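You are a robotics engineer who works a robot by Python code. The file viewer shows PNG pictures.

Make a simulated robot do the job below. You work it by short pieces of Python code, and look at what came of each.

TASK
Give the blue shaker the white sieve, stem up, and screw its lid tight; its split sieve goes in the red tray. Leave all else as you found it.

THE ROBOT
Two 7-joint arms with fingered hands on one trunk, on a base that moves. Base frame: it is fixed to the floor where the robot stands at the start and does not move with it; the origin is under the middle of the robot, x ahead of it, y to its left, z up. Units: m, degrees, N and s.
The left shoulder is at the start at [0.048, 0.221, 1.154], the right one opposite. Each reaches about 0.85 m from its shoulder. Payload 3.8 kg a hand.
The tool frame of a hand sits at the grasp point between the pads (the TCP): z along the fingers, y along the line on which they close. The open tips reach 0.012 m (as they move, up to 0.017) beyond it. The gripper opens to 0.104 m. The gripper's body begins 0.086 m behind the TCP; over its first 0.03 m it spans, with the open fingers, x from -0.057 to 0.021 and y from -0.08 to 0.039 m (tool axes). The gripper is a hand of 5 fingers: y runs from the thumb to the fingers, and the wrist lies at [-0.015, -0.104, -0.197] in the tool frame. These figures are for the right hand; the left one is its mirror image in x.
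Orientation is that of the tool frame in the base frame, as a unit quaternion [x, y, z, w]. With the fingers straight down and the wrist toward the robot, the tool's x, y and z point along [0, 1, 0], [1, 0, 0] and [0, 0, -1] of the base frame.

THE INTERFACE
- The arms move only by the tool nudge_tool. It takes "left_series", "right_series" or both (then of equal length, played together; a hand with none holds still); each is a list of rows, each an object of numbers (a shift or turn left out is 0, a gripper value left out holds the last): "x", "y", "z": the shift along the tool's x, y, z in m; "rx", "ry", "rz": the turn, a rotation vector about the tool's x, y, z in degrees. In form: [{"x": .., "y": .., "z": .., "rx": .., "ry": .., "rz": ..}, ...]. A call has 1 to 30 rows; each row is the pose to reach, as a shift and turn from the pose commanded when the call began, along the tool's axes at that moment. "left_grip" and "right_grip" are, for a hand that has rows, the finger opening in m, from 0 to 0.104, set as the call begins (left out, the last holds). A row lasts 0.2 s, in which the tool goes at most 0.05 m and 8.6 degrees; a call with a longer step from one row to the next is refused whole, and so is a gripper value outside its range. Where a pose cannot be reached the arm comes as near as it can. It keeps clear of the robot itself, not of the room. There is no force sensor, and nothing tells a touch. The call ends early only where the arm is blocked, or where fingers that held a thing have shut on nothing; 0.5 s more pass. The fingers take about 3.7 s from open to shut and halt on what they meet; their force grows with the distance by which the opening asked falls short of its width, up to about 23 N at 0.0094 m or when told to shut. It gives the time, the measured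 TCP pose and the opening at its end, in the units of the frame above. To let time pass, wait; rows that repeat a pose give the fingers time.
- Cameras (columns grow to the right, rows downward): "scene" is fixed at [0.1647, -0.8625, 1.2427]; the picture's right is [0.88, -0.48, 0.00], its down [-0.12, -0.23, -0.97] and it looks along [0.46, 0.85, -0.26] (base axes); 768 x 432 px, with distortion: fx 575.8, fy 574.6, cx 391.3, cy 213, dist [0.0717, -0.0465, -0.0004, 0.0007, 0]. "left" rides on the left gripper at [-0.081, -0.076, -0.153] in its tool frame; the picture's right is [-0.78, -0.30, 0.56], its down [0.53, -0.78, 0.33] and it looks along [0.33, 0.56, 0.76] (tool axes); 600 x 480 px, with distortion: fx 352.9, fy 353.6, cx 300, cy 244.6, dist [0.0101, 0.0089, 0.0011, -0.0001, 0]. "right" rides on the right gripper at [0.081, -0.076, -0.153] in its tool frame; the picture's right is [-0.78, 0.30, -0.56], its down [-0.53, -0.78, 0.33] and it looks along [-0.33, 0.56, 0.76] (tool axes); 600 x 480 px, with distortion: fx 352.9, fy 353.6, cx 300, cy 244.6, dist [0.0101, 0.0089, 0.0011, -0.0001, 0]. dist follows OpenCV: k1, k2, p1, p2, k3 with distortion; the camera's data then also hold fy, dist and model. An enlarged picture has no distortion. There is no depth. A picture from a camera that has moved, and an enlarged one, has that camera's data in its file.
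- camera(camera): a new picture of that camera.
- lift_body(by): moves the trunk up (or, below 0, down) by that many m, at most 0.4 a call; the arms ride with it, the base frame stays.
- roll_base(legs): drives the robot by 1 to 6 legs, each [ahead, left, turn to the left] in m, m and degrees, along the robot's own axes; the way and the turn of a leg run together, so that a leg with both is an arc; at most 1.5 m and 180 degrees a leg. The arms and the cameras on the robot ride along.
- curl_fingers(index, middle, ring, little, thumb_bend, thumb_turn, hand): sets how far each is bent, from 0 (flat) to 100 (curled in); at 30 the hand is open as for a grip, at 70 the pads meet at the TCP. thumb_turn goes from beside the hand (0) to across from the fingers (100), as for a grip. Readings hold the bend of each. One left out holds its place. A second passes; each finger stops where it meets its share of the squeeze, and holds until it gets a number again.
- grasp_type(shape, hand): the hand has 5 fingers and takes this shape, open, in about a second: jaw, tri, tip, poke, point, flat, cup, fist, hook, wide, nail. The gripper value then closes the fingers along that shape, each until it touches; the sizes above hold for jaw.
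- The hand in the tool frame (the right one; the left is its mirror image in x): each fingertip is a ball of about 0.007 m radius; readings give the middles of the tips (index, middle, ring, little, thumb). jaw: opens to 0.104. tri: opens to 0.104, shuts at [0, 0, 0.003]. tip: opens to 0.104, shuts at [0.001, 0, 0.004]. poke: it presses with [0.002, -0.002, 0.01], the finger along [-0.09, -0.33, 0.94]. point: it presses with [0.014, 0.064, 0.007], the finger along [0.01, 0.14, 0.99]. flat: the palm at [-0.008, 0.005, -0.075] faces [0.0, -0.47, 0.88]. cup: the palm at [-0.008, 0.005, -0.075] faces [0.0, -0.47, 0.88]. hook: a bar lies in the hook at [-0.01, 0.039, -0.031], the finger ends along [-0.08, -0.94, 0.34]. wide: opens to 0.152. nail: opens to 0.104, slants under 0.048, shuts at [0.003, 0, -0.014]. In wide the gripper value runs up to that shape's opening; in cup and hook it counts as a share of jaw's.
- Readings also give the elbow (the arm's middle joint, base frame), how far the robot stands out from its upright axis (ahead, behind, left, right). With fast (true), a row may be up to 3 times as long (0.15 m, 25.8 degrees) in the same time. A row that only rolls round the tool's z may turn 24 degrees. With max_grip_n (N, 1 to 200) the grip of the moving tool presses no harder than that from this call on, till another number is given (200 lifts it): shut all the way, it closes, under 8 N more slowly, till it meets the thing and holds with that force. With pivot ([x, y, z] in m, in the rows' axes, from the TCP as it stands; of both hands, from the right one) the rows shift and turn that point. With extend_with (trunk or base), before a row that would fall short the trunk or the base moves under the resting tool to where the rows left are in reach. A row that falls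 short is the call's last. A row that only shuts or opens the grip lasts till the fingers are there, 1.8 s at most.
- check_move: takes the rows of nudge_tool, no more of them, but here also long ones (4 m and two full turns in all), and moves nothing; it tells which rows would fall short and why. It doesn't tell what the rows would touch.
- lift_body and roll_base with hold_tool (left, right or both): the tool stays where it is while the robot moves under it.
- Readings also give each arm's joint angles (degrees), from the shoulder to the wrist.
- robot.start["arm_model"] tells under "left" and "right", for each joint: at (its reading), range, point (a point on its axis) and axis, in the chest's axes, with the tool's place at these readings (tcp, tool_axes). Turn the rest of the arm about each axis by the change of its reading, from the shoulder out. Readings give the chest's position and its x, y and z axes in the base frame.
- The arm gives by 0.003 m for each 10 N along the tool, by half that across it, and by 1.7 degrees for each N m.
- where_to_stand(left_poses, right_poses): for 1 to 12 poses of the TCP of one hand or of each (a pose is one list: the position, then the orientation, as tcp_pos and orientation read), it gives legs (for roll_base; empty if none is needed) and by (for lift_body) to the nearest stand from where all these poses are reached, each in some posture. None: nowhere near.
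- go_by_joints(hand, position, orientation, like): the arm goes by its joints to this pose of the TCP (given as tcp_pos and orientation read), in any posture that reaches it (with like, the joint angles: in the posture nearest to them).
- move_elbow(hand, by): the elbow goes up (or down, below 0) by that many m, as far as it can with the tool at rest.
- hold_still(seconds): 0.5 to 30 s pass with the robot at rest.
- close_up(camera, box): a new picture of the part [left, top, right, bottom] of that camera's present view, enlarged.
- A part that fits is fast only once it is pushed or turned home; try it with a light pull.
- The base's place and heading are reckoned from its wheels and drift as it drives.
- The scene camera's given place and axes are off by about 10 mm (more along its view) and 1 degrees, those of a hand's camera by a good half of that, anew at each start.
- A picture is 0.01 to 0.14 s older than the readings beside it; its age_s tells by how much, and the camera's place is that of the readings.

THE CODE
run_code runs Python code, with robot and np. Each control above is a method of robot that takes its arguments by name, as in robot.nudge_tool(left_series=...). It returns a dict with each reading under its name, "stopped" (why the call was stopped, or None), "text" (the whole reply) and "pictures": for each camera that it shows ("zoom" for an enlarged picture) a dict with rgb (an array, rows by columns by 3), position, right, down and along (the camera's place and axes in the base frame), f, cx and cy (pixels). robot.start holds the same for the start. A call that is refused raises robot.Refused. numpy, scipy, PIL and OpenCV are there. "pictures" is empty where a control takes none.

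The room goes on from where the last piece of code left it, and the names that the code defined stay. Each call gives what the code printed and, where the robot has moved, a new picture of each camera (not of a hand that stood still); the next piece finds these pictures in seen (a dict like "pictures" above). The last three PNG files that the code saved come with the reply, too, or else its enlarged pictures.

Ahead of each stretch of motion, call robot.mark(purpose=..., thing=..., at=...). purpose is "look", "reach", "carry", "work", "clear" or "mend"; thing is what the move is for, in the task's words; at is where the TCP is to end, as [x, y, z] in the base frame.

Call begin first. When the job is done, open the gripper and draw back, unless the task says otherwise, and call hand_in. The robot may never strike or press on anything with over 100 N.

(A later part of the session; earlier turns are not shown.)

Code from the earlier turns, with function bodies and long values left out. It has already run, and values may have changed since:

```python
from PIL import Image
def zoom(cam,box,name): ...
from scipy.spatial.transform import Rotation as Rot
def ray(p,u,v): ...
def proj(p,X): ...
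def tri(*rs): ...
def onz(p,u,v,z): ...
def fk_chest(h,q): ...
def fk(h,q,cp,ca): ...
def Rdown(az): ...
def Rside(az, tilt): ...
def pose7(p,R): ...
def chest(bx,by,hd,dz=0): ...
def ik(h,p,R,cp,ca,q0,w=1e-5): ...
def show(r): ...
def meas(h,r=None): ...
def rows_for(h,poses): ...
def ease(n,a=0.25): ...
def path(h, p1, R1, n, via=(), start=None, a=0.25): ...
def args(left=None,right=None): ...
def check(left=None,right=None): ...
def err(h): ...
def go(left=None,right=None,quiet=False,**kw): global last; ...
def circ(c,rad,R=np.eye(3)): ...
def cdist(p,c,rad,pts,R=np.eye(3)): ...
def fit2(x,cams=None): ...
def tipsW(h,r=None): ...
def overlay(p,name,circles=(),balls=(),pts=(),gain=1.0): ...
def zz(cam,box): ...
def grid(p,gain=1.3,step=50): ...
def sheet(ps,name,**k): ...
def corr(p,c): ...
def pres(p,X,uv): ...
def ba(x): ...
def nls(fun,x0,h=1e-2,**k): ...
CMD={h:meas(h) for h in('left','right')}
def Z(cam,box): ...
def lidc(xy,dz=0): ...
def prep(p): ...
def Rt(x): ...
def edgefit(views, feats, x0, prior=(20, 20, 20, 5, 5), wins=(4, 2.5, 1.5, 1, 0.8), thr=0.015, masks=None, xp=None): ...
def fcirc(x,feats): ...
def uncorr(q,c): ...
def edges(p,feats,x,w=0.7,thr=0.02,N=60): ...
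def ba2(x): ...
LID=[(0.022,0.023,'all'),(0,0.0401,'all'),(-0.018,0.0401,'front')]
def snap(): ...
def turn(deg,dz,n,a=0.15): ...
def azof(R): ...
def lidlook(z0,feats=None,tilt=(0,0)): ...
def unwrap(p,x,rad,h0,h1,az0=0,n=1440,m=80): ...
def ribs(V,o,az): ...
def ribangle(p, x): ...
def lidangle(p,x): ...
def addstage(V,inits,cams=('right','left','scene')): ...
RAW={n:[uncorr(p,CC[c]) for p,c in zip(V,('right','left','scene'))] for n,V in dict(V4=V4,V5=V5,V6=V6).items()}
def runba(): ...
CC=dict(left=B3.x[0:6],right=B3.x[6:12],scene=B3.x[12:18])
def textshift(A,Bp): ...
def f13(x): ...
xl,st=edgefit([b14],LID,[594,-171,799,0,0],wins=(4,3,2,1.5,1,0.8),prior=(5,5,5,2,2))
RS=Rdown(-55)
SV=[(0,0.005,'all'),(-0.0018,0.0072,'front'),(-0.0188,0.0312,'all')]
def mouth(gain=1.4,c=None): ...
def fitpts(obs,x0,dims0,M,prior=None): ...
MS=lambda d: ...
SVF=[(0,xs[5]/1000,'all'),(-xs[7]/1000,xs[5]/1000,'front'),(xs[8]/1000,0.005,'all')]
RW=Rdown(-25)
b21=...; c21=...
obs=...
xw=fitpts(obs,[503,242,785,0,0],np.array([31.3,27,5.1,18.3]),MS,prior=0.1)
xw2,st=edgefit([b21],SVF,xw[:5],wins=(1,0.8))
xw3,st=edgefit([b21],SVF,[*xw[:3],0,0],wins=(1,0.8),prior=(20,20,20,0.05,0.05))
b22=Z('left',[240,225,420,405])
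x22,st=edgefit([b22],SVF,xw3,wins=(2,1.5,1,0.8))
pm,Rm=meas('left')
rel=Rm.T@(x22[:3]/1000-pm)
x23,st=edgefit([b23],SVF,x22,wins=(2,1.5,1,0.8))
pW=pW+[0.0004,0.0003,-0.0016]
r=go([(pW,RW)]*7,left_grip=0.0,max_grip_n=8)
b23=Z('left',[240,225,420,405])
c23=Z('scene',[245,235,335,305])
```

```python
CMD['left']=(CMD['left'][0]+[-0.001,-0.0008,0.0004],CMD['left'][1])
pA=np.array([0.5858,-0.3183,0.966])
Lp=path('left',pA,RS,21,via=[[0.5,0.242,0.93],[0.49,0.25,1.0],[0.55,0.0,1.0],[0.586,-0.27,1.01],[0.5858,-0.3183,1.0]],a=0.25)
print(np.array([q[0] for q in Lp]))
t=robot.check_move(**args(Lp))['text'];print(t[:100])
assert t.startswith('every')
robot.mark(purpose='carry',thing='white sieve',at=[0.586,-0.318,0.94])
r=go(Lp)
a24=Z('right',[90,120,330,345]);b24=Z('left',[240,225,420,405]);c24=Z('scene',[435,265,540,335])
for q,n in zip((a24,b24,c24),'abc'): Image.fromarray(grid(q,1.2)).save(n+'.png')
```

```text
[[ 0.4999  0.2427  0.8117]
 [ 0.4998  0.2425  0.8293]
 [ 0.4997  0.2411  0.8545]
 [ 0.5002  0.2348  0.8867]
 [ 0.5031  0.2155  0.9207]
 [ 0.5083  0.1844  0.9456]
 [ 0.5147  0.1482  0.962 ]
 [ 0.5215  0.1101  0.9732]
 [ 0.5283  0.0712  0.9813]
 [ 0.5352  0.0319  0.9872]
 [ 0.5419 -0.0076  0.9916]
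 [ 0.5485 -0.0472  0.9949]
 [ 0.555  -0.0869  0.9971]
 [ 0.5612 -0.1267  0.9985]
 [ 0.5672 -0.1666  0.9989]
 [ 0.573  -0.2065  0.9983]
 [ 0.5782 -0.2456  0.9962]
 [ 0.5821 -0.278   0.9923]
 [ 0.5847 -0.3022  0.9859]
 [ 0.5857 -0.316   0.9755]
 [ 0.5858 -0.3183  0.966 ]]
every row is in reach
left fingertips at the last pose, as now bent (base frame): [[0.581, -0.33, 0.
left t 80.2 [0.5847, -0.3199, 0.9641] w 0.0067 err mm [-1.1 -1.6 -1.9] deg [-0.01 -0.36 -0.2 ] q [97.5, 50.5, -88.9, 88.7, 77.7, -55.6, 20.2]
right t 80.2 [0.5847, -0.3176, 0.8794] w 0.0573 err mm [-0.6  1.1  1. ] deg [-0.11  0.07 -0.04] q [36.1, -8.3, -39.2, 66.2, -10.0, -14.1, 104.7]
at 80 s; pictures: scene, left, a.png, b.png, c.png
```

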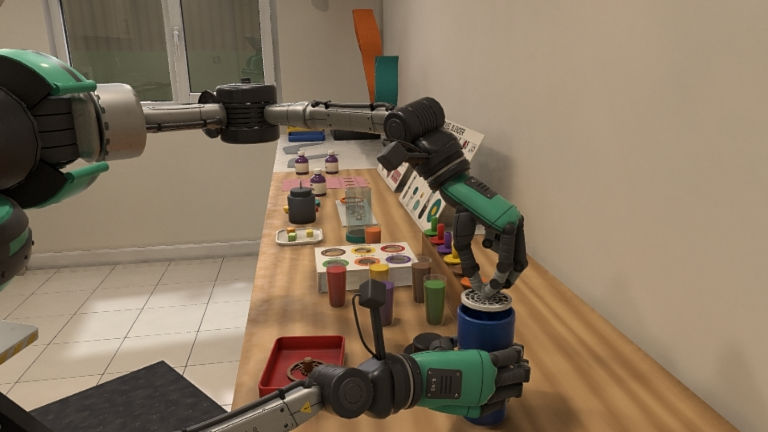

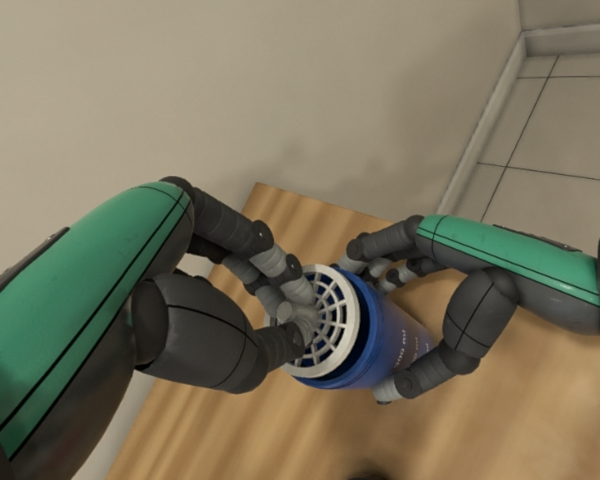

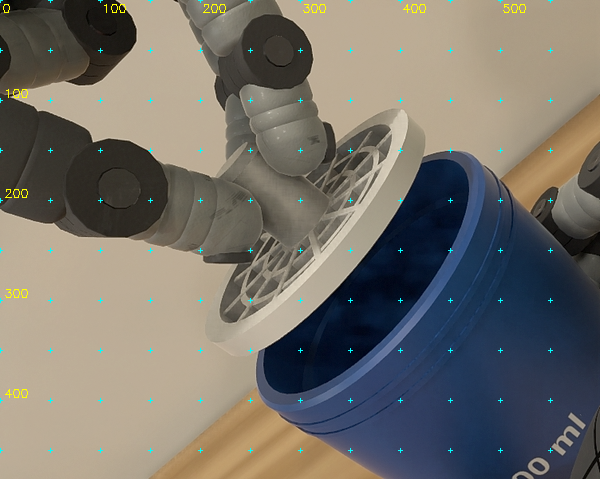

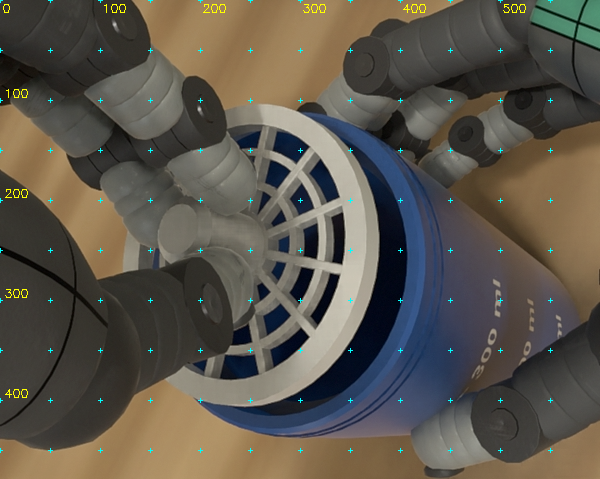

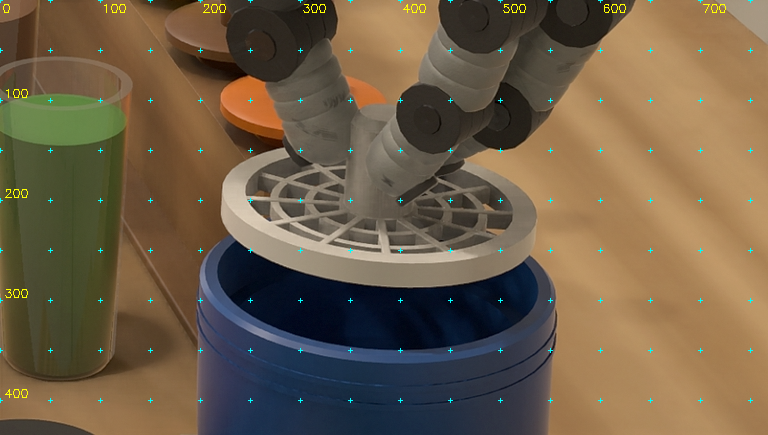

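```python
so=[('to',a24,[(205,330),(210,302),(335,138),(370,116),(400,109),(408,130),(395,175),(360,232),(310,288),(260,328),(225,343)]),('bo',a24,[(425,145),(412,190),(380,243),(330,298),(285,335),(255,350)]),
('to',c24,[(222,197),(232,173),(270,152),(490,168),(522,190),(537,217),(520,246),(470,263),(410,267),(340,262),(280,245),(238,222)]),('bo',c24,[(240,243),(290,269),(350,283),(420,287),(480,281),(520,263)]),
('to',b24,[(123,268),(126,235),(230,107),(270,104),(315,122),(350,165),(365,230),(352,300),(315,357),(265,385),(215,387),(175,368)]),('bo',b24,[(379,235),(368,300),(335,360),(285,397),(235,405)]),
('st',b24,[(159,232),(165,211),(181,203),(194,212),(196,232),(186,250),(169,251)])]
xs_=fitpts(so,[585,-319,949,0,0],np.array([31.3,27,5.1,18.3]),MS,prior=0.3)
ro=[('ri',a24,[(263,360),(268,385),(295,395),(340,378),(390,335),(435,275),(462,220),(469,180),(455,161),(430,160)]),
('ri',c24,[(217,272),(225,252),(240,307),(300,336),(380,350),(460,347),(515,329),(538,298),(528,270)]),
('ri',b24,[(350,140),(385,180),(406,245),(398,315),(365,375),(315,410),(265,415)])]
xr_=fitpts(ro,[586,-319,930,0,0],np.array([32.6]),lambda d:dict(ri=(0,d[0])),prior=0.3)
for p in(a24,c24,b24):
    f1=nls(lambda x:np.concatenate([cdist(p,np.r_[x,xs_[2]]/1000+Rt(xs_)@[0,0,MS(xs_[5:]/1000)[k][0]],MS(xs_[5:]/1000)[k][1],pts,Rt(xs_)) for k,q,pts in so if q is p]),xs_[:2],h=0.02).x
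    f2=nls(lambda x:np.concatenate([cdist(p,np.r_[x,xr_[2]]/1000,xr_[5]/1000,pts,Rt(xr_)) for k,q,pts in ro if q is p]),xr_[:2],h=0.02).x
    print(f1.round(2),f2.round(2),(f2-f1).round(2))
```

```text
[ 585.61 -319.62  947.99    0.47    1.46   31.2    27.      4.91   18.34] 0.76
[ 586.72 -318.24  930.14    0.54    0.9    32.71] 0.56
[ 586.67 -319.05] [ 587.8  -318.04] [1.13 1.01]
[ 585.19 -320.61] [ 586.31 -319.39] [1.12 1.22]
[ 585.45 -319.54] [ 586.22 -317.93] [0.77 1.61]
at 80 s; pictures: none, as the robot has not moved
```

```python
p,R=CMD['left'];p=p+[0.001,0.00125,0]
r=go([(p-[0,0,d],R) for d in(0.004,0.009,0.013,0.017,0.021,0.025)])
print(r['left_fingertips'])
a25=Z('right',[175,175,325,335]);b25=Z('left',[240,225,420,405]);c25=Z('scene',[445,285,530,340])
cs=fcirc(np.array([586.3,-319.3,942.5,0,0]),SV)
for q,n in zip((a25,b25,c25),'abc'): overlay(q,n+'.png',cs,gain=1.3)
```

```text
left t 81.8 [0.585, -0.3166, 0.9408] w 0.0068 err mm [-1.8  0.5 -0.2] deg [-0.12 -0.4  -0.2 ] q [95.0, 50.9, -89.4, 88.9, 75.9, -53.1, 20.6]
right t 81.8 [0.5847, -0.3176, 0.8794] w 0.0573 err mm [-0.6  1.1  1. ] deg [-0.11  0.07 -0.04] q [36.1, -8.3, -39.2, 66.2, -10.0, -14.1, 104.7]
[[-0.0079, 0.0069, 0.0034], [0.0087, 0.0098, 0.0034], [0.024, -0.0043, -0.0648], [0.0374, -0.0053, -0.0696], [0.0006, -0.0108, 0.0025]]
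at 82 s; pictures: scene, left, a.png, b.png, c.png
```

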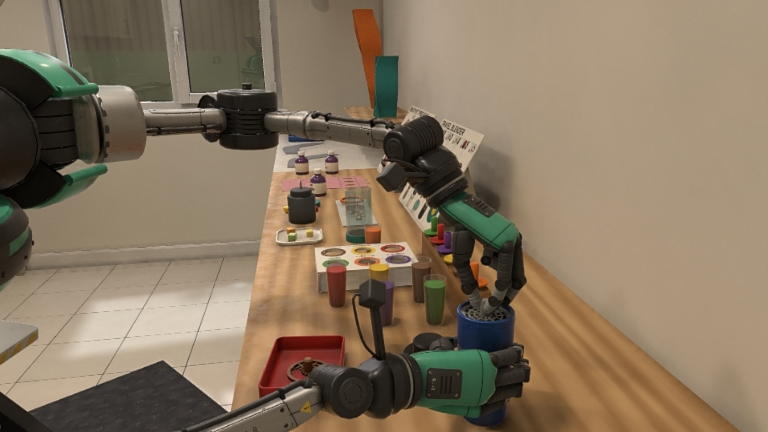

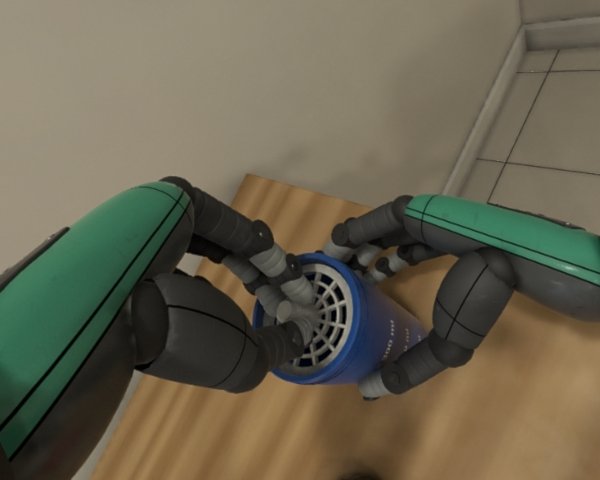

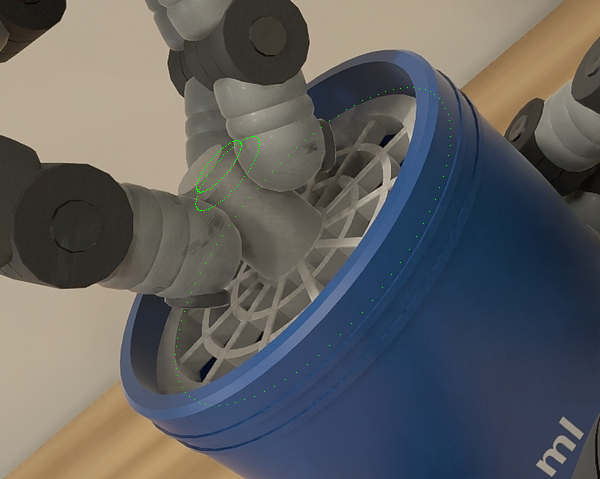

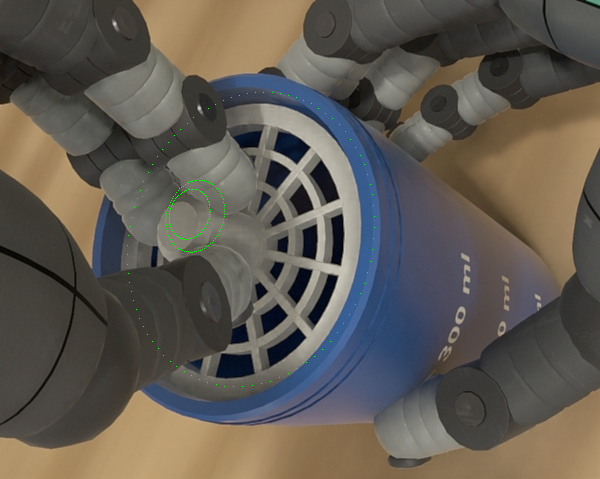

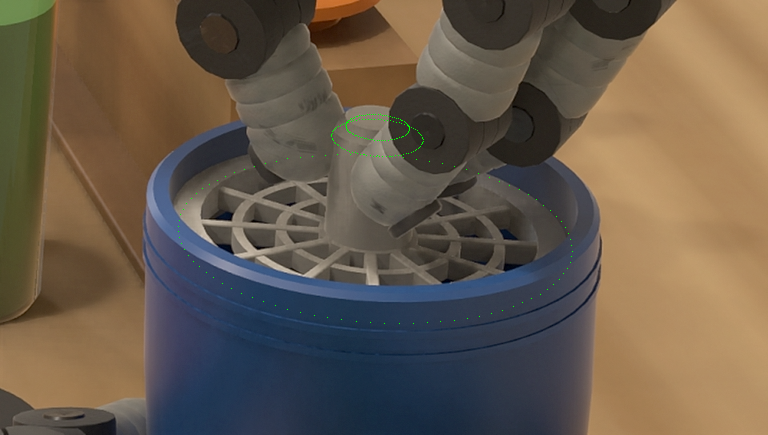

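```python
p,R=CMD['left'];p=p+[0.0007,-0.0006,-0.0022]
r=go([(p,R)])
robot.mark(purpose='clear',thing='white sieve',at=[0.586,-0.318,0.975])
r=go([(p+[0,0,d],R) for d in(0,0,0.0005,0.001)],left_grip=0.025)
a26=Z('right',[175,175,325,335]);b26=Z('left',[240,225,420,405]);c26=Z('scene',[445,285,530,340])
for q,n in zip((a26,b26,c26),'abc'): overlay(q,n+'.png',cs,gain=1.3)
```

```text
left t 82.4 [0.5854, -0.3173, 0.9399] w 0.0068 err mm [-2.1  0.4  1.1] deg [ 0.   0.  -0.2] q [94.9, 50.5, -89.3, 88.1, 76.5, -53.3, 20.0]
right t 82.4 [0.5846, -0.318, 0.8791] w 0.058 err mm [-0.7  0.7  0.7] deg [-0.08 -0.01 -0.07] q [36.1, -8.3, -39.1, 66.1, -10.0, -14.1, 104.7]
left t 84.4 [0.5859, -0.3171, 0.9403] w 0.0249 err mm [-1.6  0.6  0.5] deg [ 0.   0.  -0.2] q [94.9, 50.5, -89.3, 88.0, 76.6, -53.4, 19.9]
right t 84.4 [0.5846, -0.3178, 0.8793] w 0.058 err mm [-0.7  0.9  0.9] deg [-0.11  0.07 -0.04] q [36.1, -8.3, -39.2, 66.1, -10.0, -14.1, 104.7]
at 84 s; pictures: scene, left, a.png, b.png, c.png
```

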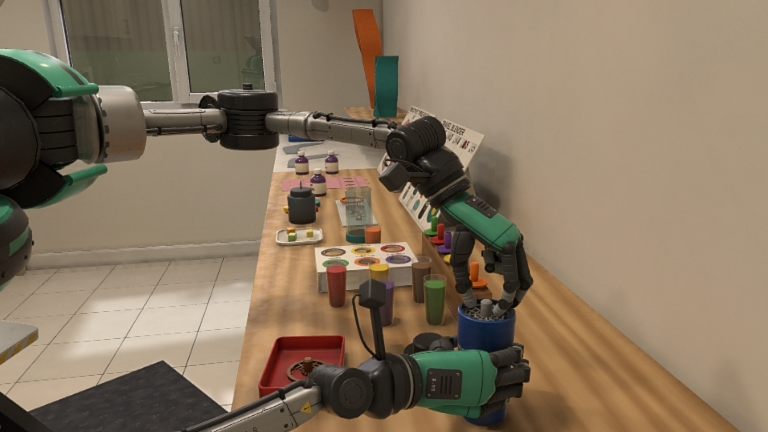

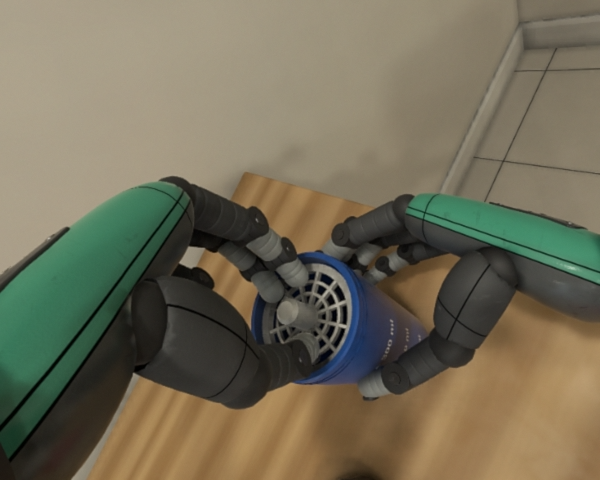

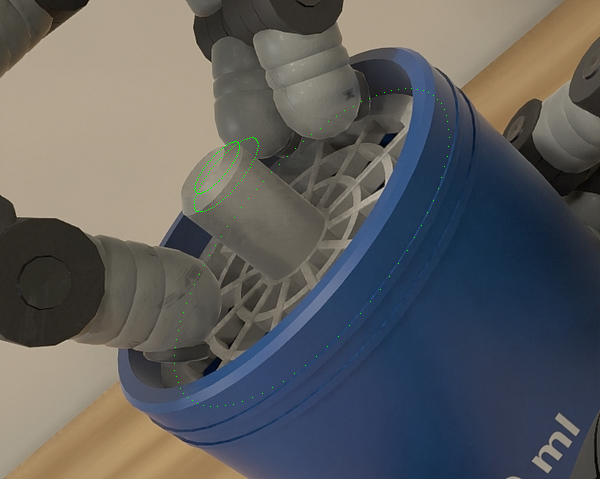

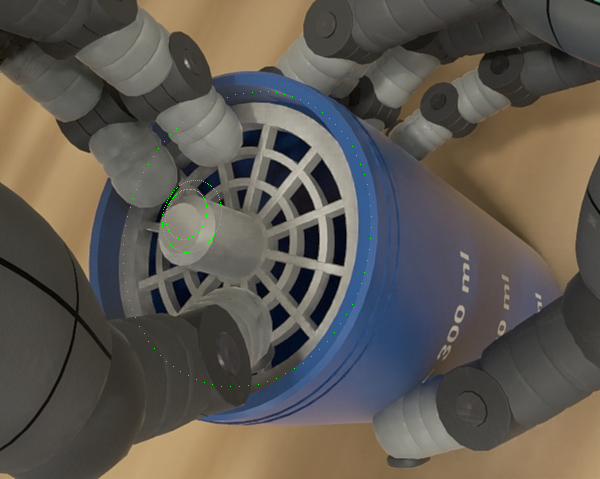

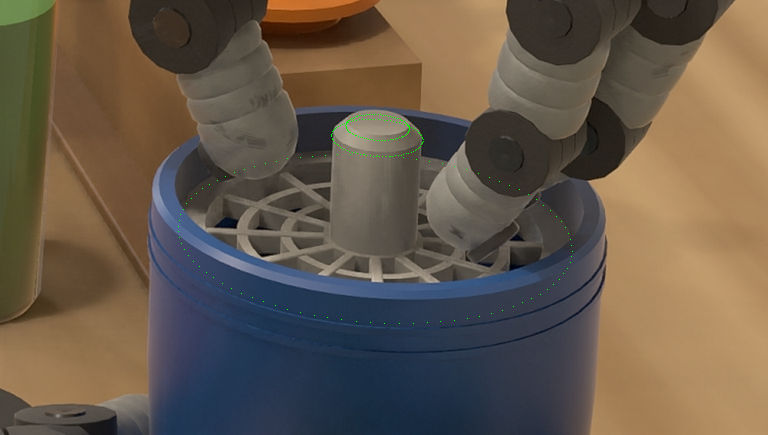

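```python
print(tri(ray(a26,206,168),ray(c26,378,124)))
CMD['left']=(CMD['left'][0]+[-0.001,0.0002,0.0003],CMD['left'][1])
pL=np.array([0.5945,-0.1708,0.8175])
robot.mark(purpose='reach',thing='lid of the blue shaker',at=[float(v) for v in pL])
p0=CMD['left'][0]
Lp=path('left',pL,Rdown(-30),15,via=[[*p0[:2],1.01],[0.59,-0.24,1.0],[*pL[:2],0.99],[*pL[:2],0.90]],a=0.2)
print(np.array([q[0] for q in Lp]))
t=robot.check_move(**args(Lp))['text'];print(t[:100]);assert t.startswith('every')
r=go(Lp,left_grip=0.070)
b27=Z('left',[220,210,460,420])
x27,st=edgefit([b27],LID,xl,wins=(4,3,2,1.5,1,0.8),prior=(5,5,5,2,2));pm,Rm=meas('left');print(x27,st,Rm.T@(x27[:3]/1000-pm))
a27=Z('right',[175,175,325,335]);c27=Z('scene',[445,285,530,340])
overlay(a27,'a.png',gain=1.3);overlay(b27,'b.png',fcirc(x27,LID),gain=1.5);overlay(c27,'c.png',gain=1.3)
```

```text
(array([ 0.5873, -0.3182,  0.9428]), [0.0005, 0.0005])
[[ 0.5865 -0.3171  0.9475]
 [ 0.5867 -0.3134  0.9623]
 [ 0.5874 -0.2995  0.9795]
 [ 0.5885 -0.2779  0.988 ]
 [ 0.5897 -0.2545  0.9882]
 [ 0.5909 -0.2319  0.9818]
 [ 0.592  -0.212   0.9694]
 [ 0.593  -0.1962  0.9521]
 [ 0.5936 -0.1849  0.9315]
 [ 0.5941 -0.1778  0.9092]
 [ 0.5943 -0.1737  0.886 ]
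 [ 0.5944 -0.1716  0.8626]
 [ 0.5945 -0.1709  0.8402]
 [ 0.5945 -0.1708  0.825 ]
 [ 0.5945 -0.1708  0.8175]]
every row is in reach
left fingertips at the last pose, as now bent (base frame): [[0.606, -0.188, 0
left t 87.7 [0.5959, -0.1707, 0.8187] w 0.0693 err mm [1.4 0.1 1.2] deg [ 0.31 -0.08 -0.25] q [85.1, 69.4, -97.8, 102.0, 50.2, -45.7, 54.4]
right t 87.7 [0.5847, -0.3177, 0.8793] w 0.058 err mm [-0.6  1.   0.9] deg [-0.11  0.07 -0.04] q [36.2, -8.2, -39.2, 66.5, -9.9, -14.4, 104.7]
[ 593.4689 -171.1735  797.9131   -0.0627    0.0531] [(0, 87, 0.02), (0, 66, 0.03), (0, 32, 0.18)] [-0.0017 -0.0018  0.0208]
at 88 s; pictures: scene, left, a.png, b.png, c.png
```

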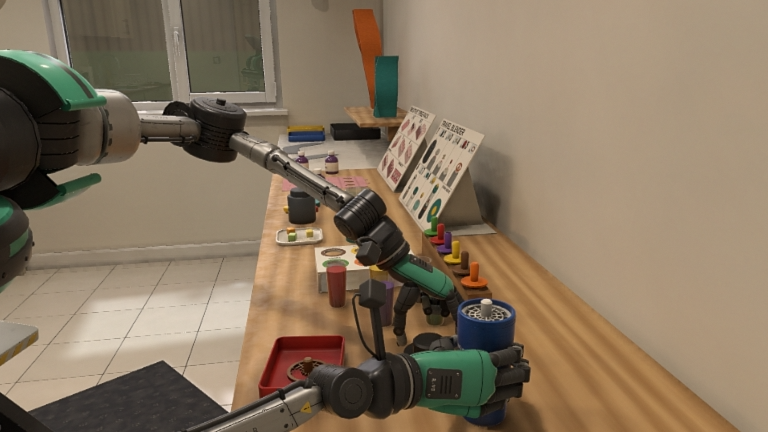

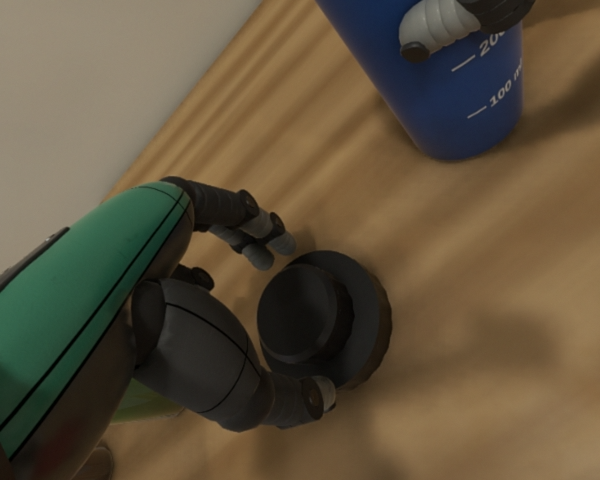

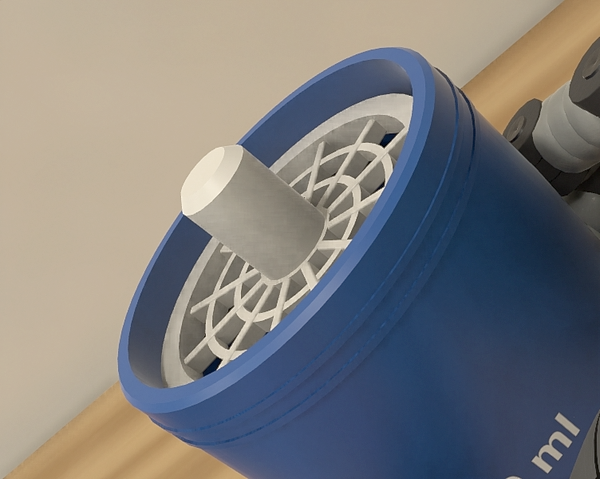

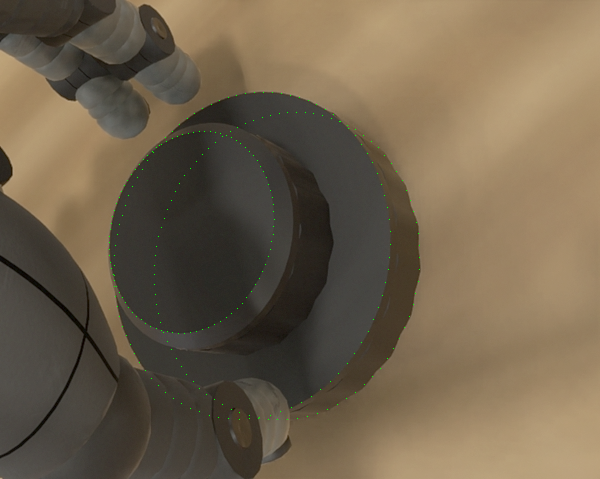

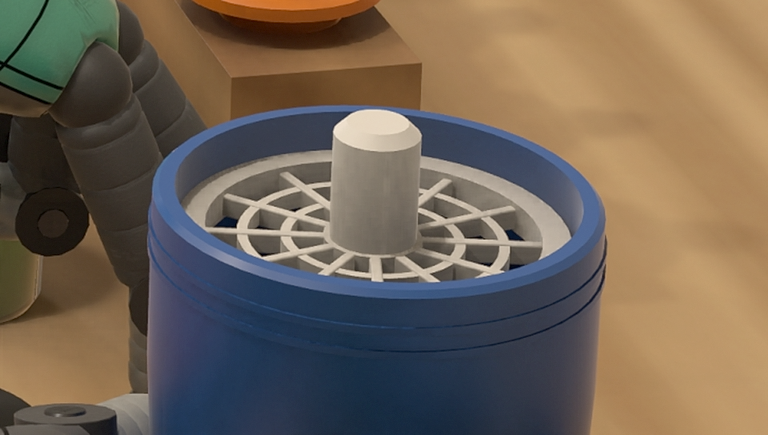

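```python
p,R=CMD['left'];p=p+R@[-0.0013,-0.0003,0.0013]
r=go([(p,R)]*6,left_grip=0.036,max_grip_n=200);print(r['left_fingertips'])
assert 0.036<r['left_width']<0.053
pA=np.array([0.588,-0.3178,0.985])
p0=CMD['left'][0]
Lp=path('left',pA,Rdown(63),18,via=[[*p0[:2],0.92],[*p0[:2],1.02],[0.59,-0.22,1.05],[*pA[:2],1.03]],a=0.25)
print(np.array([q[0] for q in Lp]))
t=robot.check_move(**args(Lp))['text'];print(t[:100]);assert t.startswith('every')
robot.mark(purpose='carry',thing='lid of the blue shaker',at=[0.588,-0.318,0.959])
r=go(Lp)
V28=[Z('right',[40,70,380,370]),Z('left',[220,210,460,420]),Z('scene',[430,250,545,345])]
o28=[]
for q,n in zip(V28,'abc'):
    xx,st=edgefit([q],LID,[587,-318,965.5,0,0],wins=(4,3,2,1.5,1,0.8),prior=(5,5,5,2,2));print(xx.round(2),st);o28.append(xx)
    overlay(q,n+'.png',fcirc(xx,LID),gain=1.5)
```

```text
left t 89.4 [0.595, -0.1717, 0.8166] w 0.041 err mm [1.4 0.1 0.4] deg [ 0.41 -0.03 -0.25] q [84.9, 69.4, -97.8, 102.1, 49.7, -45.7, 54.8]
right t 89.4 [0.5847, -0.3177, 0.8794] w 0.058 err mm [-0.6  1.   1. ] deg [-0.11  0.07 -0.04] q [36.2, -8.2, -39.2, 66.4, -9.9, -14.3, 104.7]
[[-0.0091, 0.03, 0.005], [0.0092, 0.0288, 0.0043], [0.025, -0.0075, -0.0631], [0.0362, -0.0071, -0.0679], [-0.0001, -0.0288, 0.0028]]
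[[ 0.5936 -0.1718  0.822 ]
 [ 0.5936 -0.1718  0.8328]
 [ 0.5936 -0.1719  0.8484]
 [ 0.5936 -0.1723  0.869 ]
 [ 0.5935 -0.1733  0.8912]
 [ 0.5934 -0.1752  0.9133]
 [ 0.5932 -0.1784  0.9353]
 [ 0.5929 -0.1835  0.9569]
 [ 0.5925 -0.1914  0.9777]
 [ 0.5919 -0.2031  0.9965]
 [ 0.5912 -0.2193  1.0116]
 [ 0.5904 -0.2394  1.021 ]
 [ 0.5896 -0.2613  1.0237]
 [ 0.5889 -0.2832  1.0202]
 [ 0.5884 -0.3017  1.0114]
 [ 0.5881 -0.3128  1.0005]
 [ 0.588  -0.3171  0.9908]
 [ 0.588  -0.3178  0.985 ]]
every row is in reach
left fingertips at the last pose, as now bent (base frame): [[0.609, -0.295, 0
left t 93.5 [0.5875, -0.3178, 0.9848] w 0.0423 err mm [-0.5  0.  -0.2] deg [ 0.14 -0.39 -0.29] q [105.7, 12.7, -101.8, 48.8, 73.0, -111.4, 126.2]
right t 93.5 [0.5847, -0.3178, 0.8795] w 0.0575 err mm [-0.6  0.9  1.1] deg [-0.11  0.07 -0.04] q [36.2, -8.2, -39.3, 66.6, -9.9, -14.5, 104.7]
[ 586.06 -318.03  966.07   -0.17    1.95] [(0, 65, 0.17), (0, 28, 0.27), (0, 9, 0.72)]
[ 589.03 -317.97  967.86   -0.54    0.78] [(0, 87, 0.09), (0, 59, 0.07), (0, 32, 0.2)]
[ 588.53 -319.42  968.22    1.27   -2.1 ] [(0, 59, 0.38), (0, 41, 0.31), (0, 19, 0.52)]
at 93 s; pictures: scene, left, a.png, b.png, c.png
```

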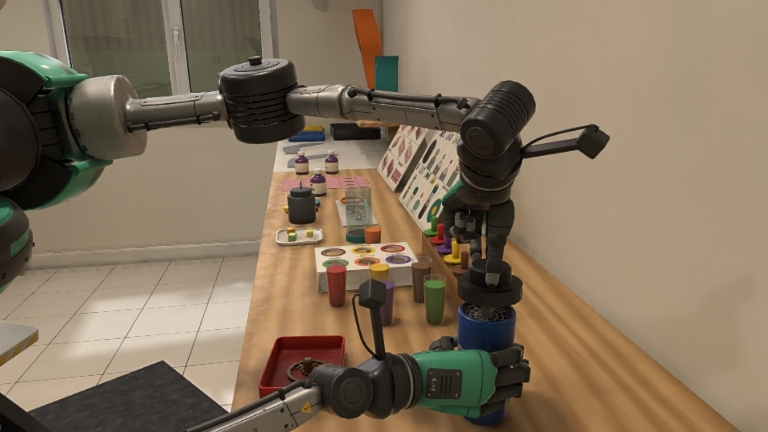

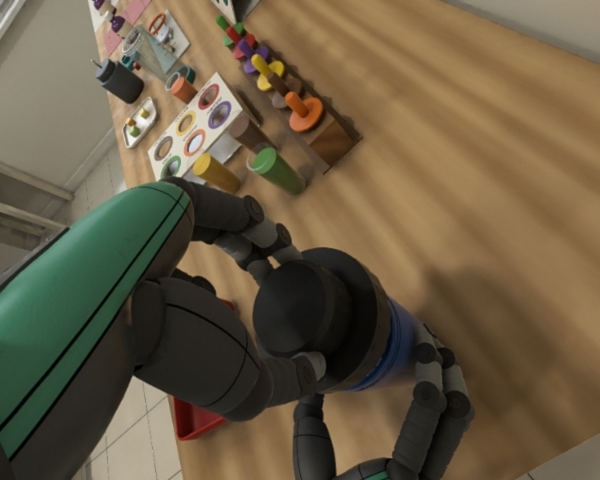

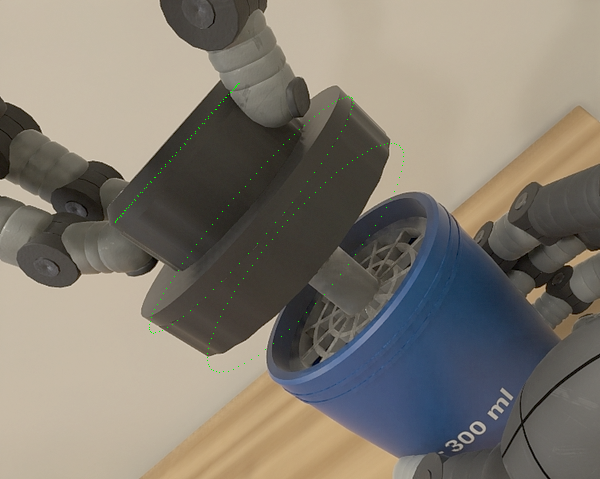

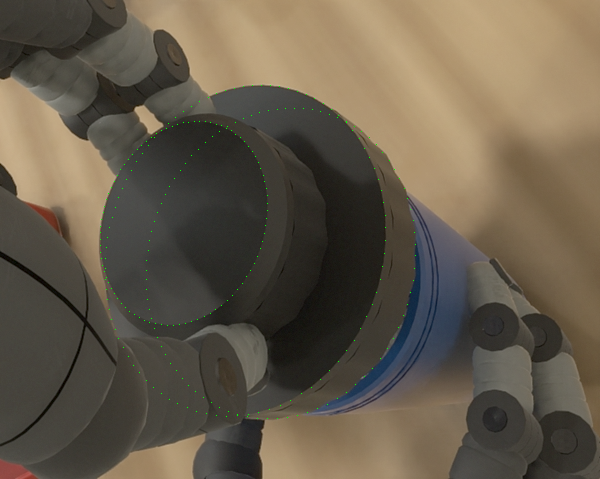

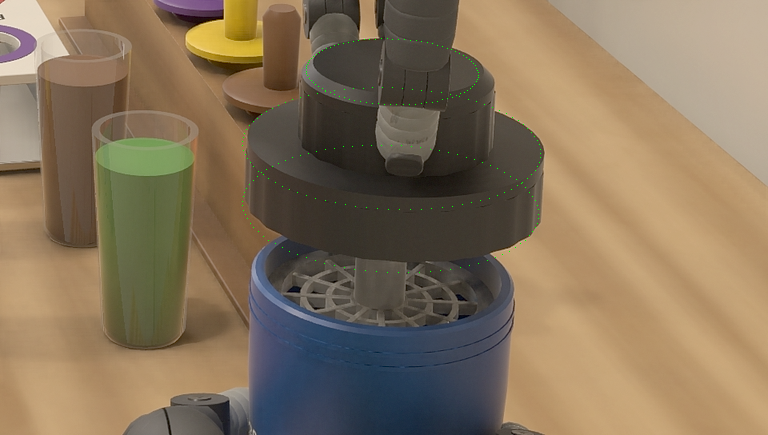

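```python
xrim,st=edgefit([a27,c27],[(0,0.0327,'all')],[587.3,-318.5,930.4,0.3,0.7],wins=(0.9,0.7,0.5),prior=(2,2,2,1,1));print('rim',xrim.round(2),st)
o28=[]
for q,n in zip(V28,'abc'):
    xx,st=edgefit([q],LID,[590,-317.8,968.3,-0.5,0.8],wins=(2.5,2,1.5,1,0.8),prior=(5,5,5,2,2));print(xx.round(2),st);o28.append(xx)
    xr,st=edgefit([q],[(0,0.0327,'all')],xrim,wins=(0.9,0.7,0.5),prior=(2,2,0.3,.3,.3));print('   rim',xr.round(2),st,(xr-xx).round(2))
    overlay(q,n+'.png',fcirc(xx,LID)+fcirc(xr,[(0,0.0327,'all')]),gain=1.5)
```

```text
rim [ 587.08 -318.41  930.45   -0.08    0.54] [(0, 38, 0.18), (1, 75, 0.09)]
[ 591.15 -318.35  969.43   -0.43    0.99] [(0, 86, 0.07), (0, 62, 0.08), (0, 38, 0.08)]
   rim [ 587.34 -318.37  930.47   -0.1     0.53] [(0, 53, 0.18)] [ -3.81  -0.02 -38.96   0.33  -0.46]
[ 589.03 -318.03  967.96   -0.61    0.86] [(0, 86, 0.09), (0, 59, 0.07), (0, 32, 0.2)]
   rim [ 586.86 -318.85  930.45   -0.08    0.54] [(0, 26, 0.19)] [ -2.18  -0.81 -37.51   0.53  -0.32]
[ 591.04 -317.94  968.3    -0.44    0.99] [(0, 77, 0.04), (0, 75, 0.04), (0, 41, 0.1)]
   rim [ 586.91 -319.37  930.41   -0.05    0.55] [(0, 45, 0.18)] [ -4.13  -1.43 -37.89   0.39  -0.45]
at 93 s; pictures: a.png, b.png, c.png
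```

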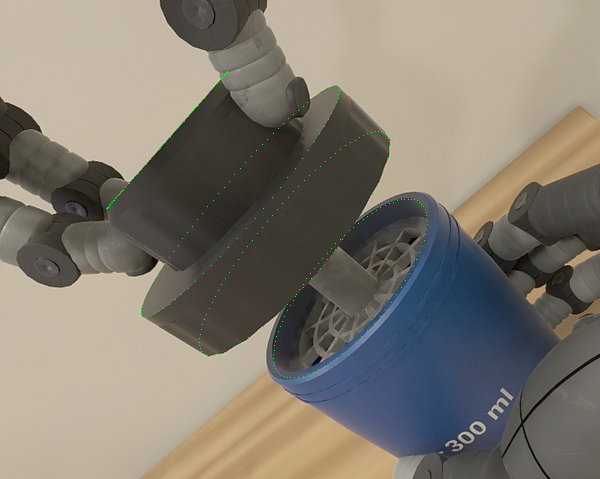

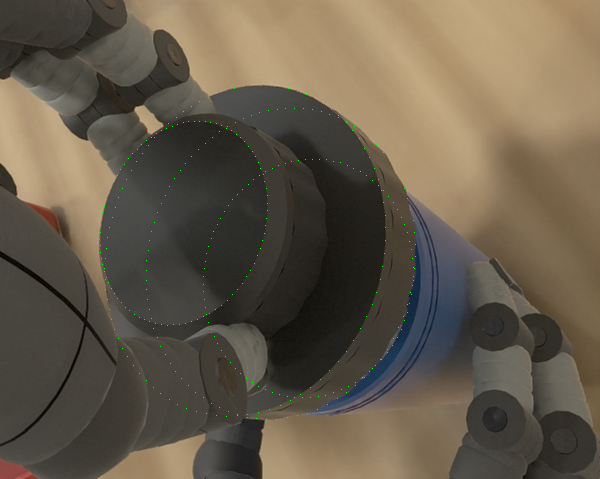

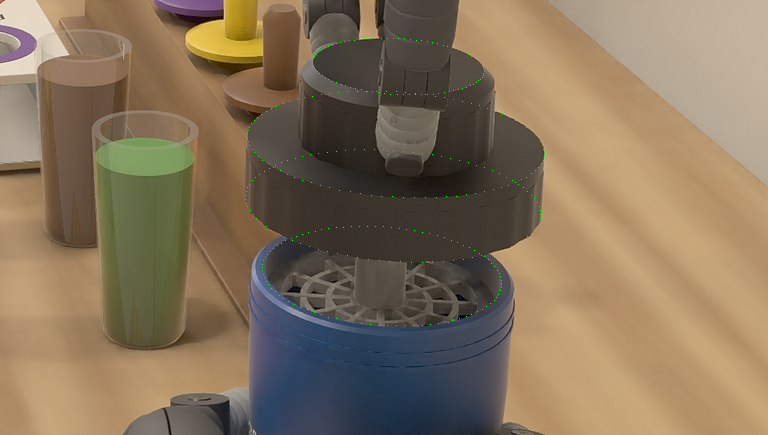

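```python
p,R=CMD['left'];p=p+[-0.0026,-0.0002,0];R=Rot.from_rotvec(np.radians([0.2,-0.2,0])).as_matrix()@R
r=go([(p-[0,0,d],R) for d in(0.005,0.011,0.016,0.021,0.0255,0.0295)])
print(r['left_fingertips'])
AX=np.array([0.5872,-0.3183,0])
V29,o29=lidlook(940)
print(lidangle(V29[1],o29[1]))
```

```text
left t 95.0 [0.5851, -0.3181, 0.9548] w 0.0423 err mm [-0.3 -0.1 -0.7] deg [-0.06 -0.19 -0.29] q [102.8, 13.3, -101.7, 50.3, 71.9, -109.7, 128.4]
right t 95.0 [0.5846, -0.3178, 0.8796] w 0.0575 err mm [-0.7  0.9  1.2] deg [-0.11  0.07 -0.04] q [36.2, -8.2, -39.3, 66.6, -9.9, -14.5, 104.7]
[[-0.0089, 0.029, 0.0043], [0.0091, 0.0274, 0.0043], [0.0259, -0.0036, -0.0652], [0.0369, -0.0062, -0.0696], [-0.0001, -0.0288, 0.0028]]
[ 588.48 -318.14  940.03    0.18    0.69] [(0, 78, 0.08), (0, 57, 0.12), (0, 38, 0.14)]
[ 587.45 -318.41  939.12    0.24    0.73] [(0, 87, 0.08), (0, 63, 0.06), (0, 34, 0.14)]
[ 587.97 -318.05  939.11    0.08    0.97] [(0, 71, 0.17), (0, 72, 0.05), (0, 42, 0.07)]
(np.float64(57.7), np.float64(2.0), np.float64(0.41), np.float64(0.25))
at 95 s; pictures: scene, left, a.png, b.png, c.png
```

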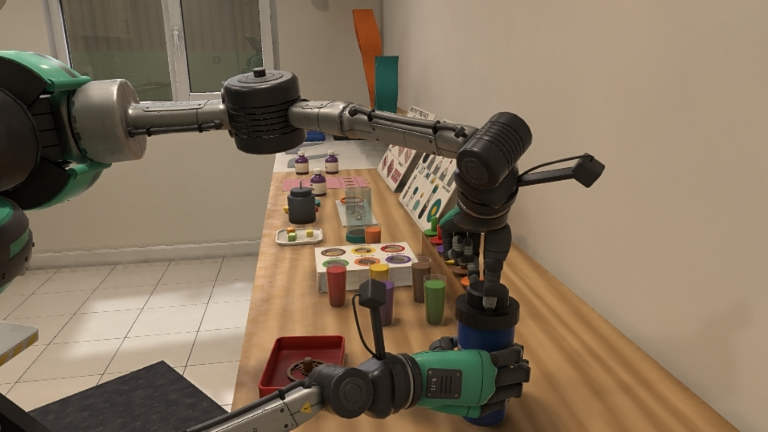

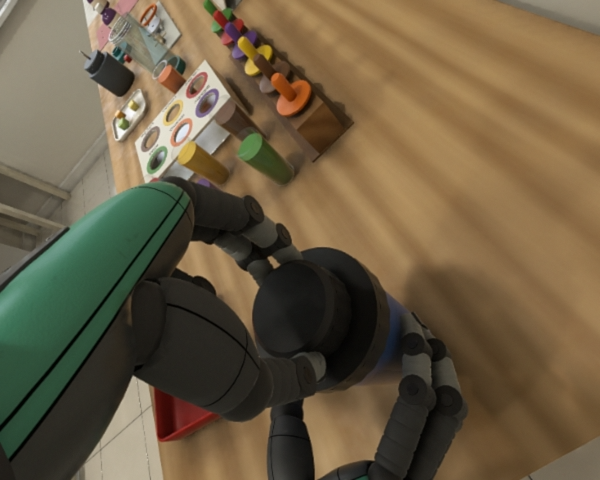

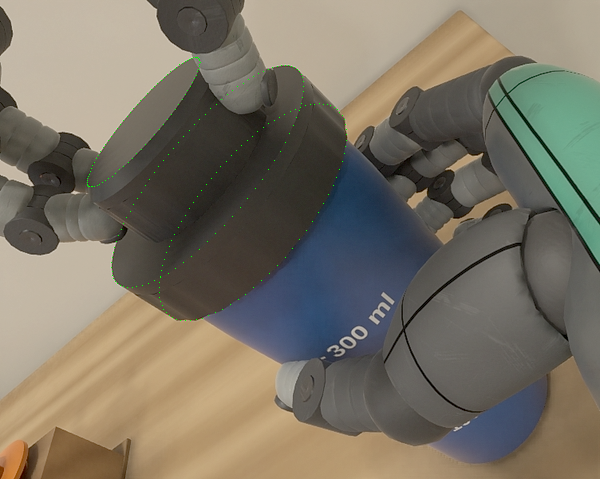

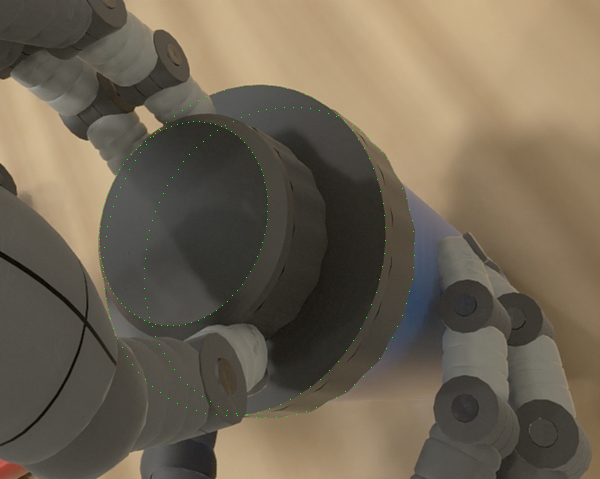

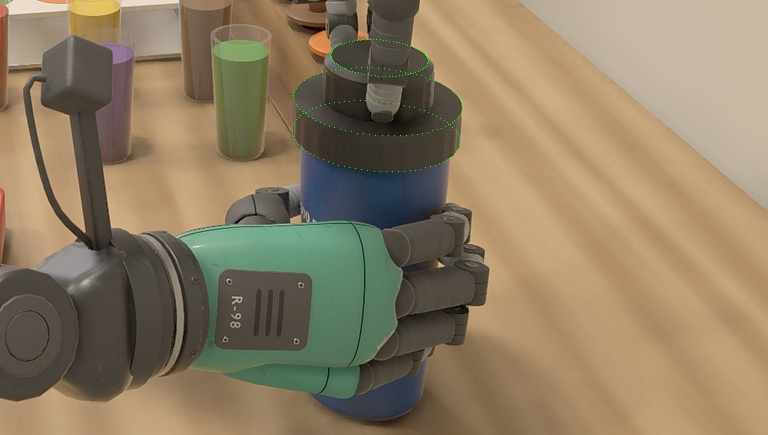

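```python
robot.mark(purpose='work',thing='lid of the blue shaker',at=[0.588,-0.318,0.952])
AX=np.r_[CMD['left'][0][:2]+[0.0022,-0.0002],0]
tp=[(q-[0,0,0.001],R) for q,R in turn(-183,-0.0025,26)]
r=go(tp)
print(r['left_fingertips'])
V30,o30=lidlook(937.3)
print(lidangle(V30[1],o30[1]),textshift(V29[0],V30[0]))
```

```text
left t 100.6 [0.5892, -0.3196, 0.9516] w 0.0423 err mm [-0.6 -1.1 -0.4] deg [-0.19  0.13 -0.49] q [94.9, 31.6, -84.6, 44.6, 121.9, -81.3, -76.4]
right t 100.6 [0.5841, -0.3178, 0.8797] w 0.0573 err mm [-1.2  0.9  1.3] deg [-0.13  0.14 -0.07] q [36.0, -8.3, -39.1, 66.5, -10.2, -14.4, 104.7]
[[-0.0075, 0.0291, 0.0039], [0.0091, 0.0274, 0.0043], [0.0259, -0.0036, -0.0652], [0.0369, -0.0062, -0.0696], [0.0008, -0.0293, 0.0019]]
[ 587.15 -318.21  938.06    0.6    -0.25] [(0, 77, 0.08), (0, 75, 0.04), (0, 37, 0.15)]
[ 585.85 -318.95  938.55    0.44   -0.09] [(0, 85, 0.01), (0, 62, 0.04), (0, 34, 0.15)]
[ 586.88 -317.98  936.73    0.54   -0.17] [(0, 53, 0.15), (0, 75, 0.08), (0, 42, 0.09)]
(np.float64(55.0), np.float64(2.0), np.float64(0.38), np.float64(0.25)) (2, 2, 0.95)
at 101 s; pictures: scene, left, a.png, b.png, c.png
```

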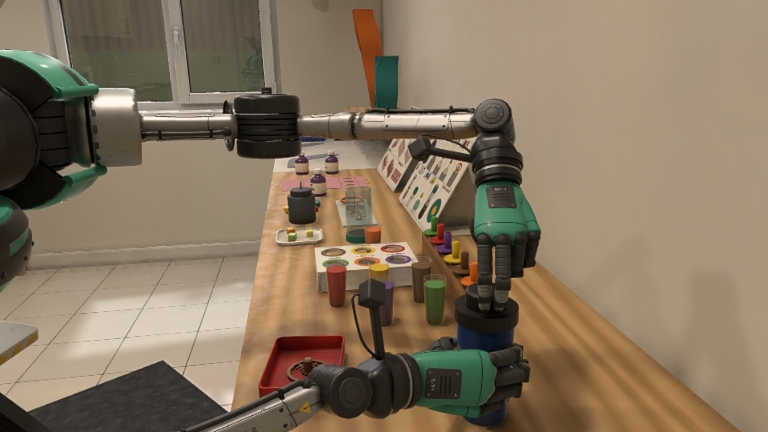

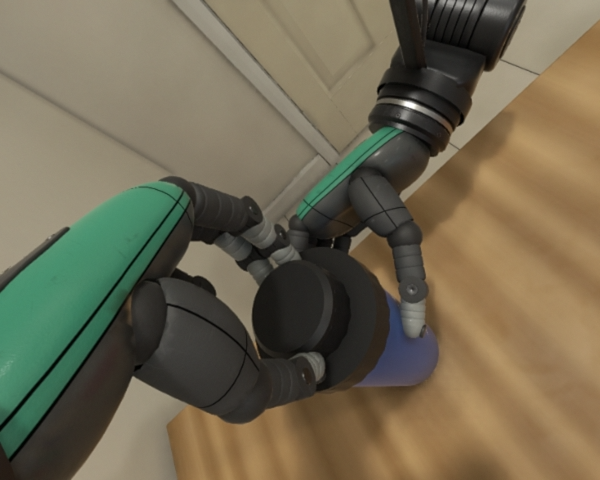

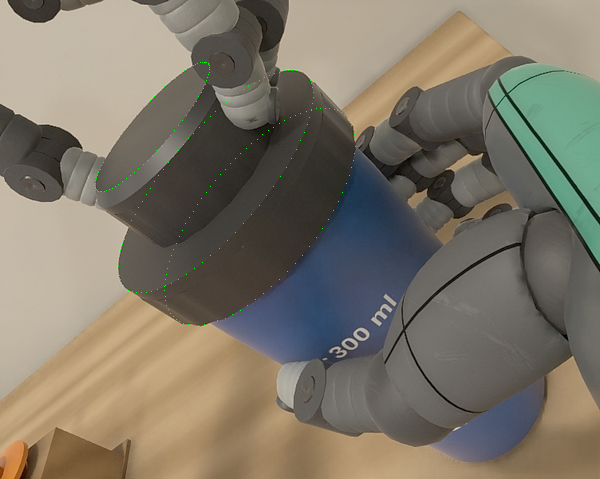

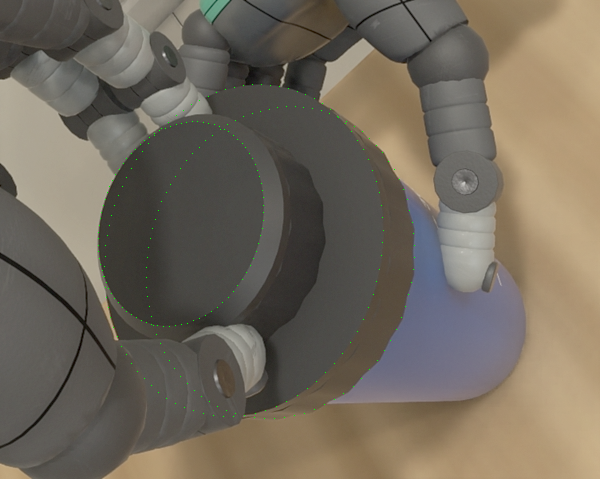

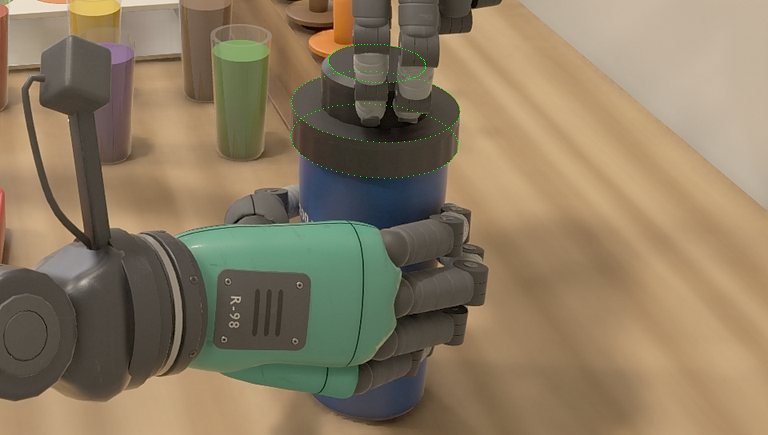

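```python
def regrip(deg,pn,n):
    p,R=CMD['left']
    go([(p+(pn-p)*u,R) for u in(0,0,0.3,0.7,1)],left_grip=0.070,quiet=True)
    global AX
    AX=np.r_[pn[:2],0]
    go(turn(deg,0,n,a=0.25))
regrip(183,np.array([0.5872,-0.3179,0.9555]),14)
r=go([CMD['left']],left_grip=0.036,quiet=True);print(r['left_width'],r['left_fingertips'])
assert 0.036<r['left_width']<0.052
V31,o31=lidlook(937.2);print(lidangle(V31[1],o31[1]))
AX=np.array([0.5875,-0.3181,0])
r=go(turn(-183,-0.0028,26))
print(r['left_fingertips'])
V32,o32=lidlook(934.7)
print(lidangle(V32[1],o32[1]),textshift(V29[0],V32[0]))
print('tight at start:');
for p,c in zip(RAW['V4'],('right','left','scene')): print(edgefit([corr(p,CC[c])],LID,[587.7,-317.1,933.7,0,0.3],wins=(2,1.5,1,0.8),prior=(5,5,5,2,2))[0].round(2))
```

```text
left t 106.2 [0.5867, -0.3183, 0.955] w 0.07 err mm [-0.5 -0.4 -0.5] deg [-0.34  0.12 -0.18] q [103.9, 12.8, -104.6, 49.5, 74.8, -108.4, 128.5]
right t 106.2 [0.5846, -0.3179, 0.8796] w 0.0572 err mm [-0.7  0.8  1.2] deg [-0.09  0.08  0.11] q [36.2, -8.2, -39.3, 66.5, -10.0, -14.4, 104.8]
0.0413 [[-0.0087, 0.0286, 0.0041], [0.0103, 0.0278, 0.003], [0.0244, -0.0072, -0.061], [0.0365, -0.0081, -0.0674], [-0.0002, -0.0292, 0.0035]]
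[ 589.29 -318.69  937.5     0.1     0.51] [(0, 81, 0.07), (0, 67, 0.1), (0, 38, 0.15)]
[ 586.88 -317.01  937.37    0.04    0.4 ] [(0, 81, 0.06), (0, 64, 0.06), (0, 34, 0.19)]
[ 588.38 -317.02  936.79    0.06    0.65] [(0, 73, 0.15), (0, 70, 0.06), (0, 41, 0.17)]
(np.float64(55.7), np.float64(2.0), np.float64(0.4), np.float64(0.35))
left t 113.1 [0.5877, -0.317, 0.952] w 0.0422 err mm [-0.1  1.3 -0.7] deg [ 0.02 -0.4  -0.13] q [95.2, 32.5, -85.2, 46.6, 121.8, -80.4, -75.6]
right t 113.1 [0.5845, -0.3179, 0.8795] w 0.0572 err mm [-0.8  0.8  1.1] deg [-0.22  0.11 -0.14] q [36.0, -8.3, -39.1, 66.5, -10.2, -14.4, 104.7]
[[-0.0087, 0.0286, 0.0041], [0.0079, 0.0283, 0.0043], [0.0252, -0.0058, -0.0648], [0.0367, -0.0058, -0.0698], [-0.0002, -0.0296, 0.0029]]
[ 588.07 -319.01  936.58    0.25   -0.22] [(0, 74, 0.06), (0, 76, 0.08), (0, 36, 0.15)]
[ 586.66 -318.09  934.84    0.24   -0.02] [(0, 84, 0.01), (0, 64, 0.08), (0, 33, 0.15)]
[ 587.21 -317.44  934.55    0.31   -0.11] [(0, 67, 0.18), (0, 78, 0.05), (0, 43, 0.19)]
(np.float64(52.6), np.float64(2.0), np.float64(0.39), np.float64(0.32)) (1, 2, 0.98)
tight at start:
[ 587.53 -317.12  933.38   -0.1     0.3 ]
[ 588.29 -317.6   933.31   -0.      0.42]
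[ 587.6  -317.21  933.77   -0.05    0.36]
at 113 s; pictures: scene, a.png, b.png, c.png
```

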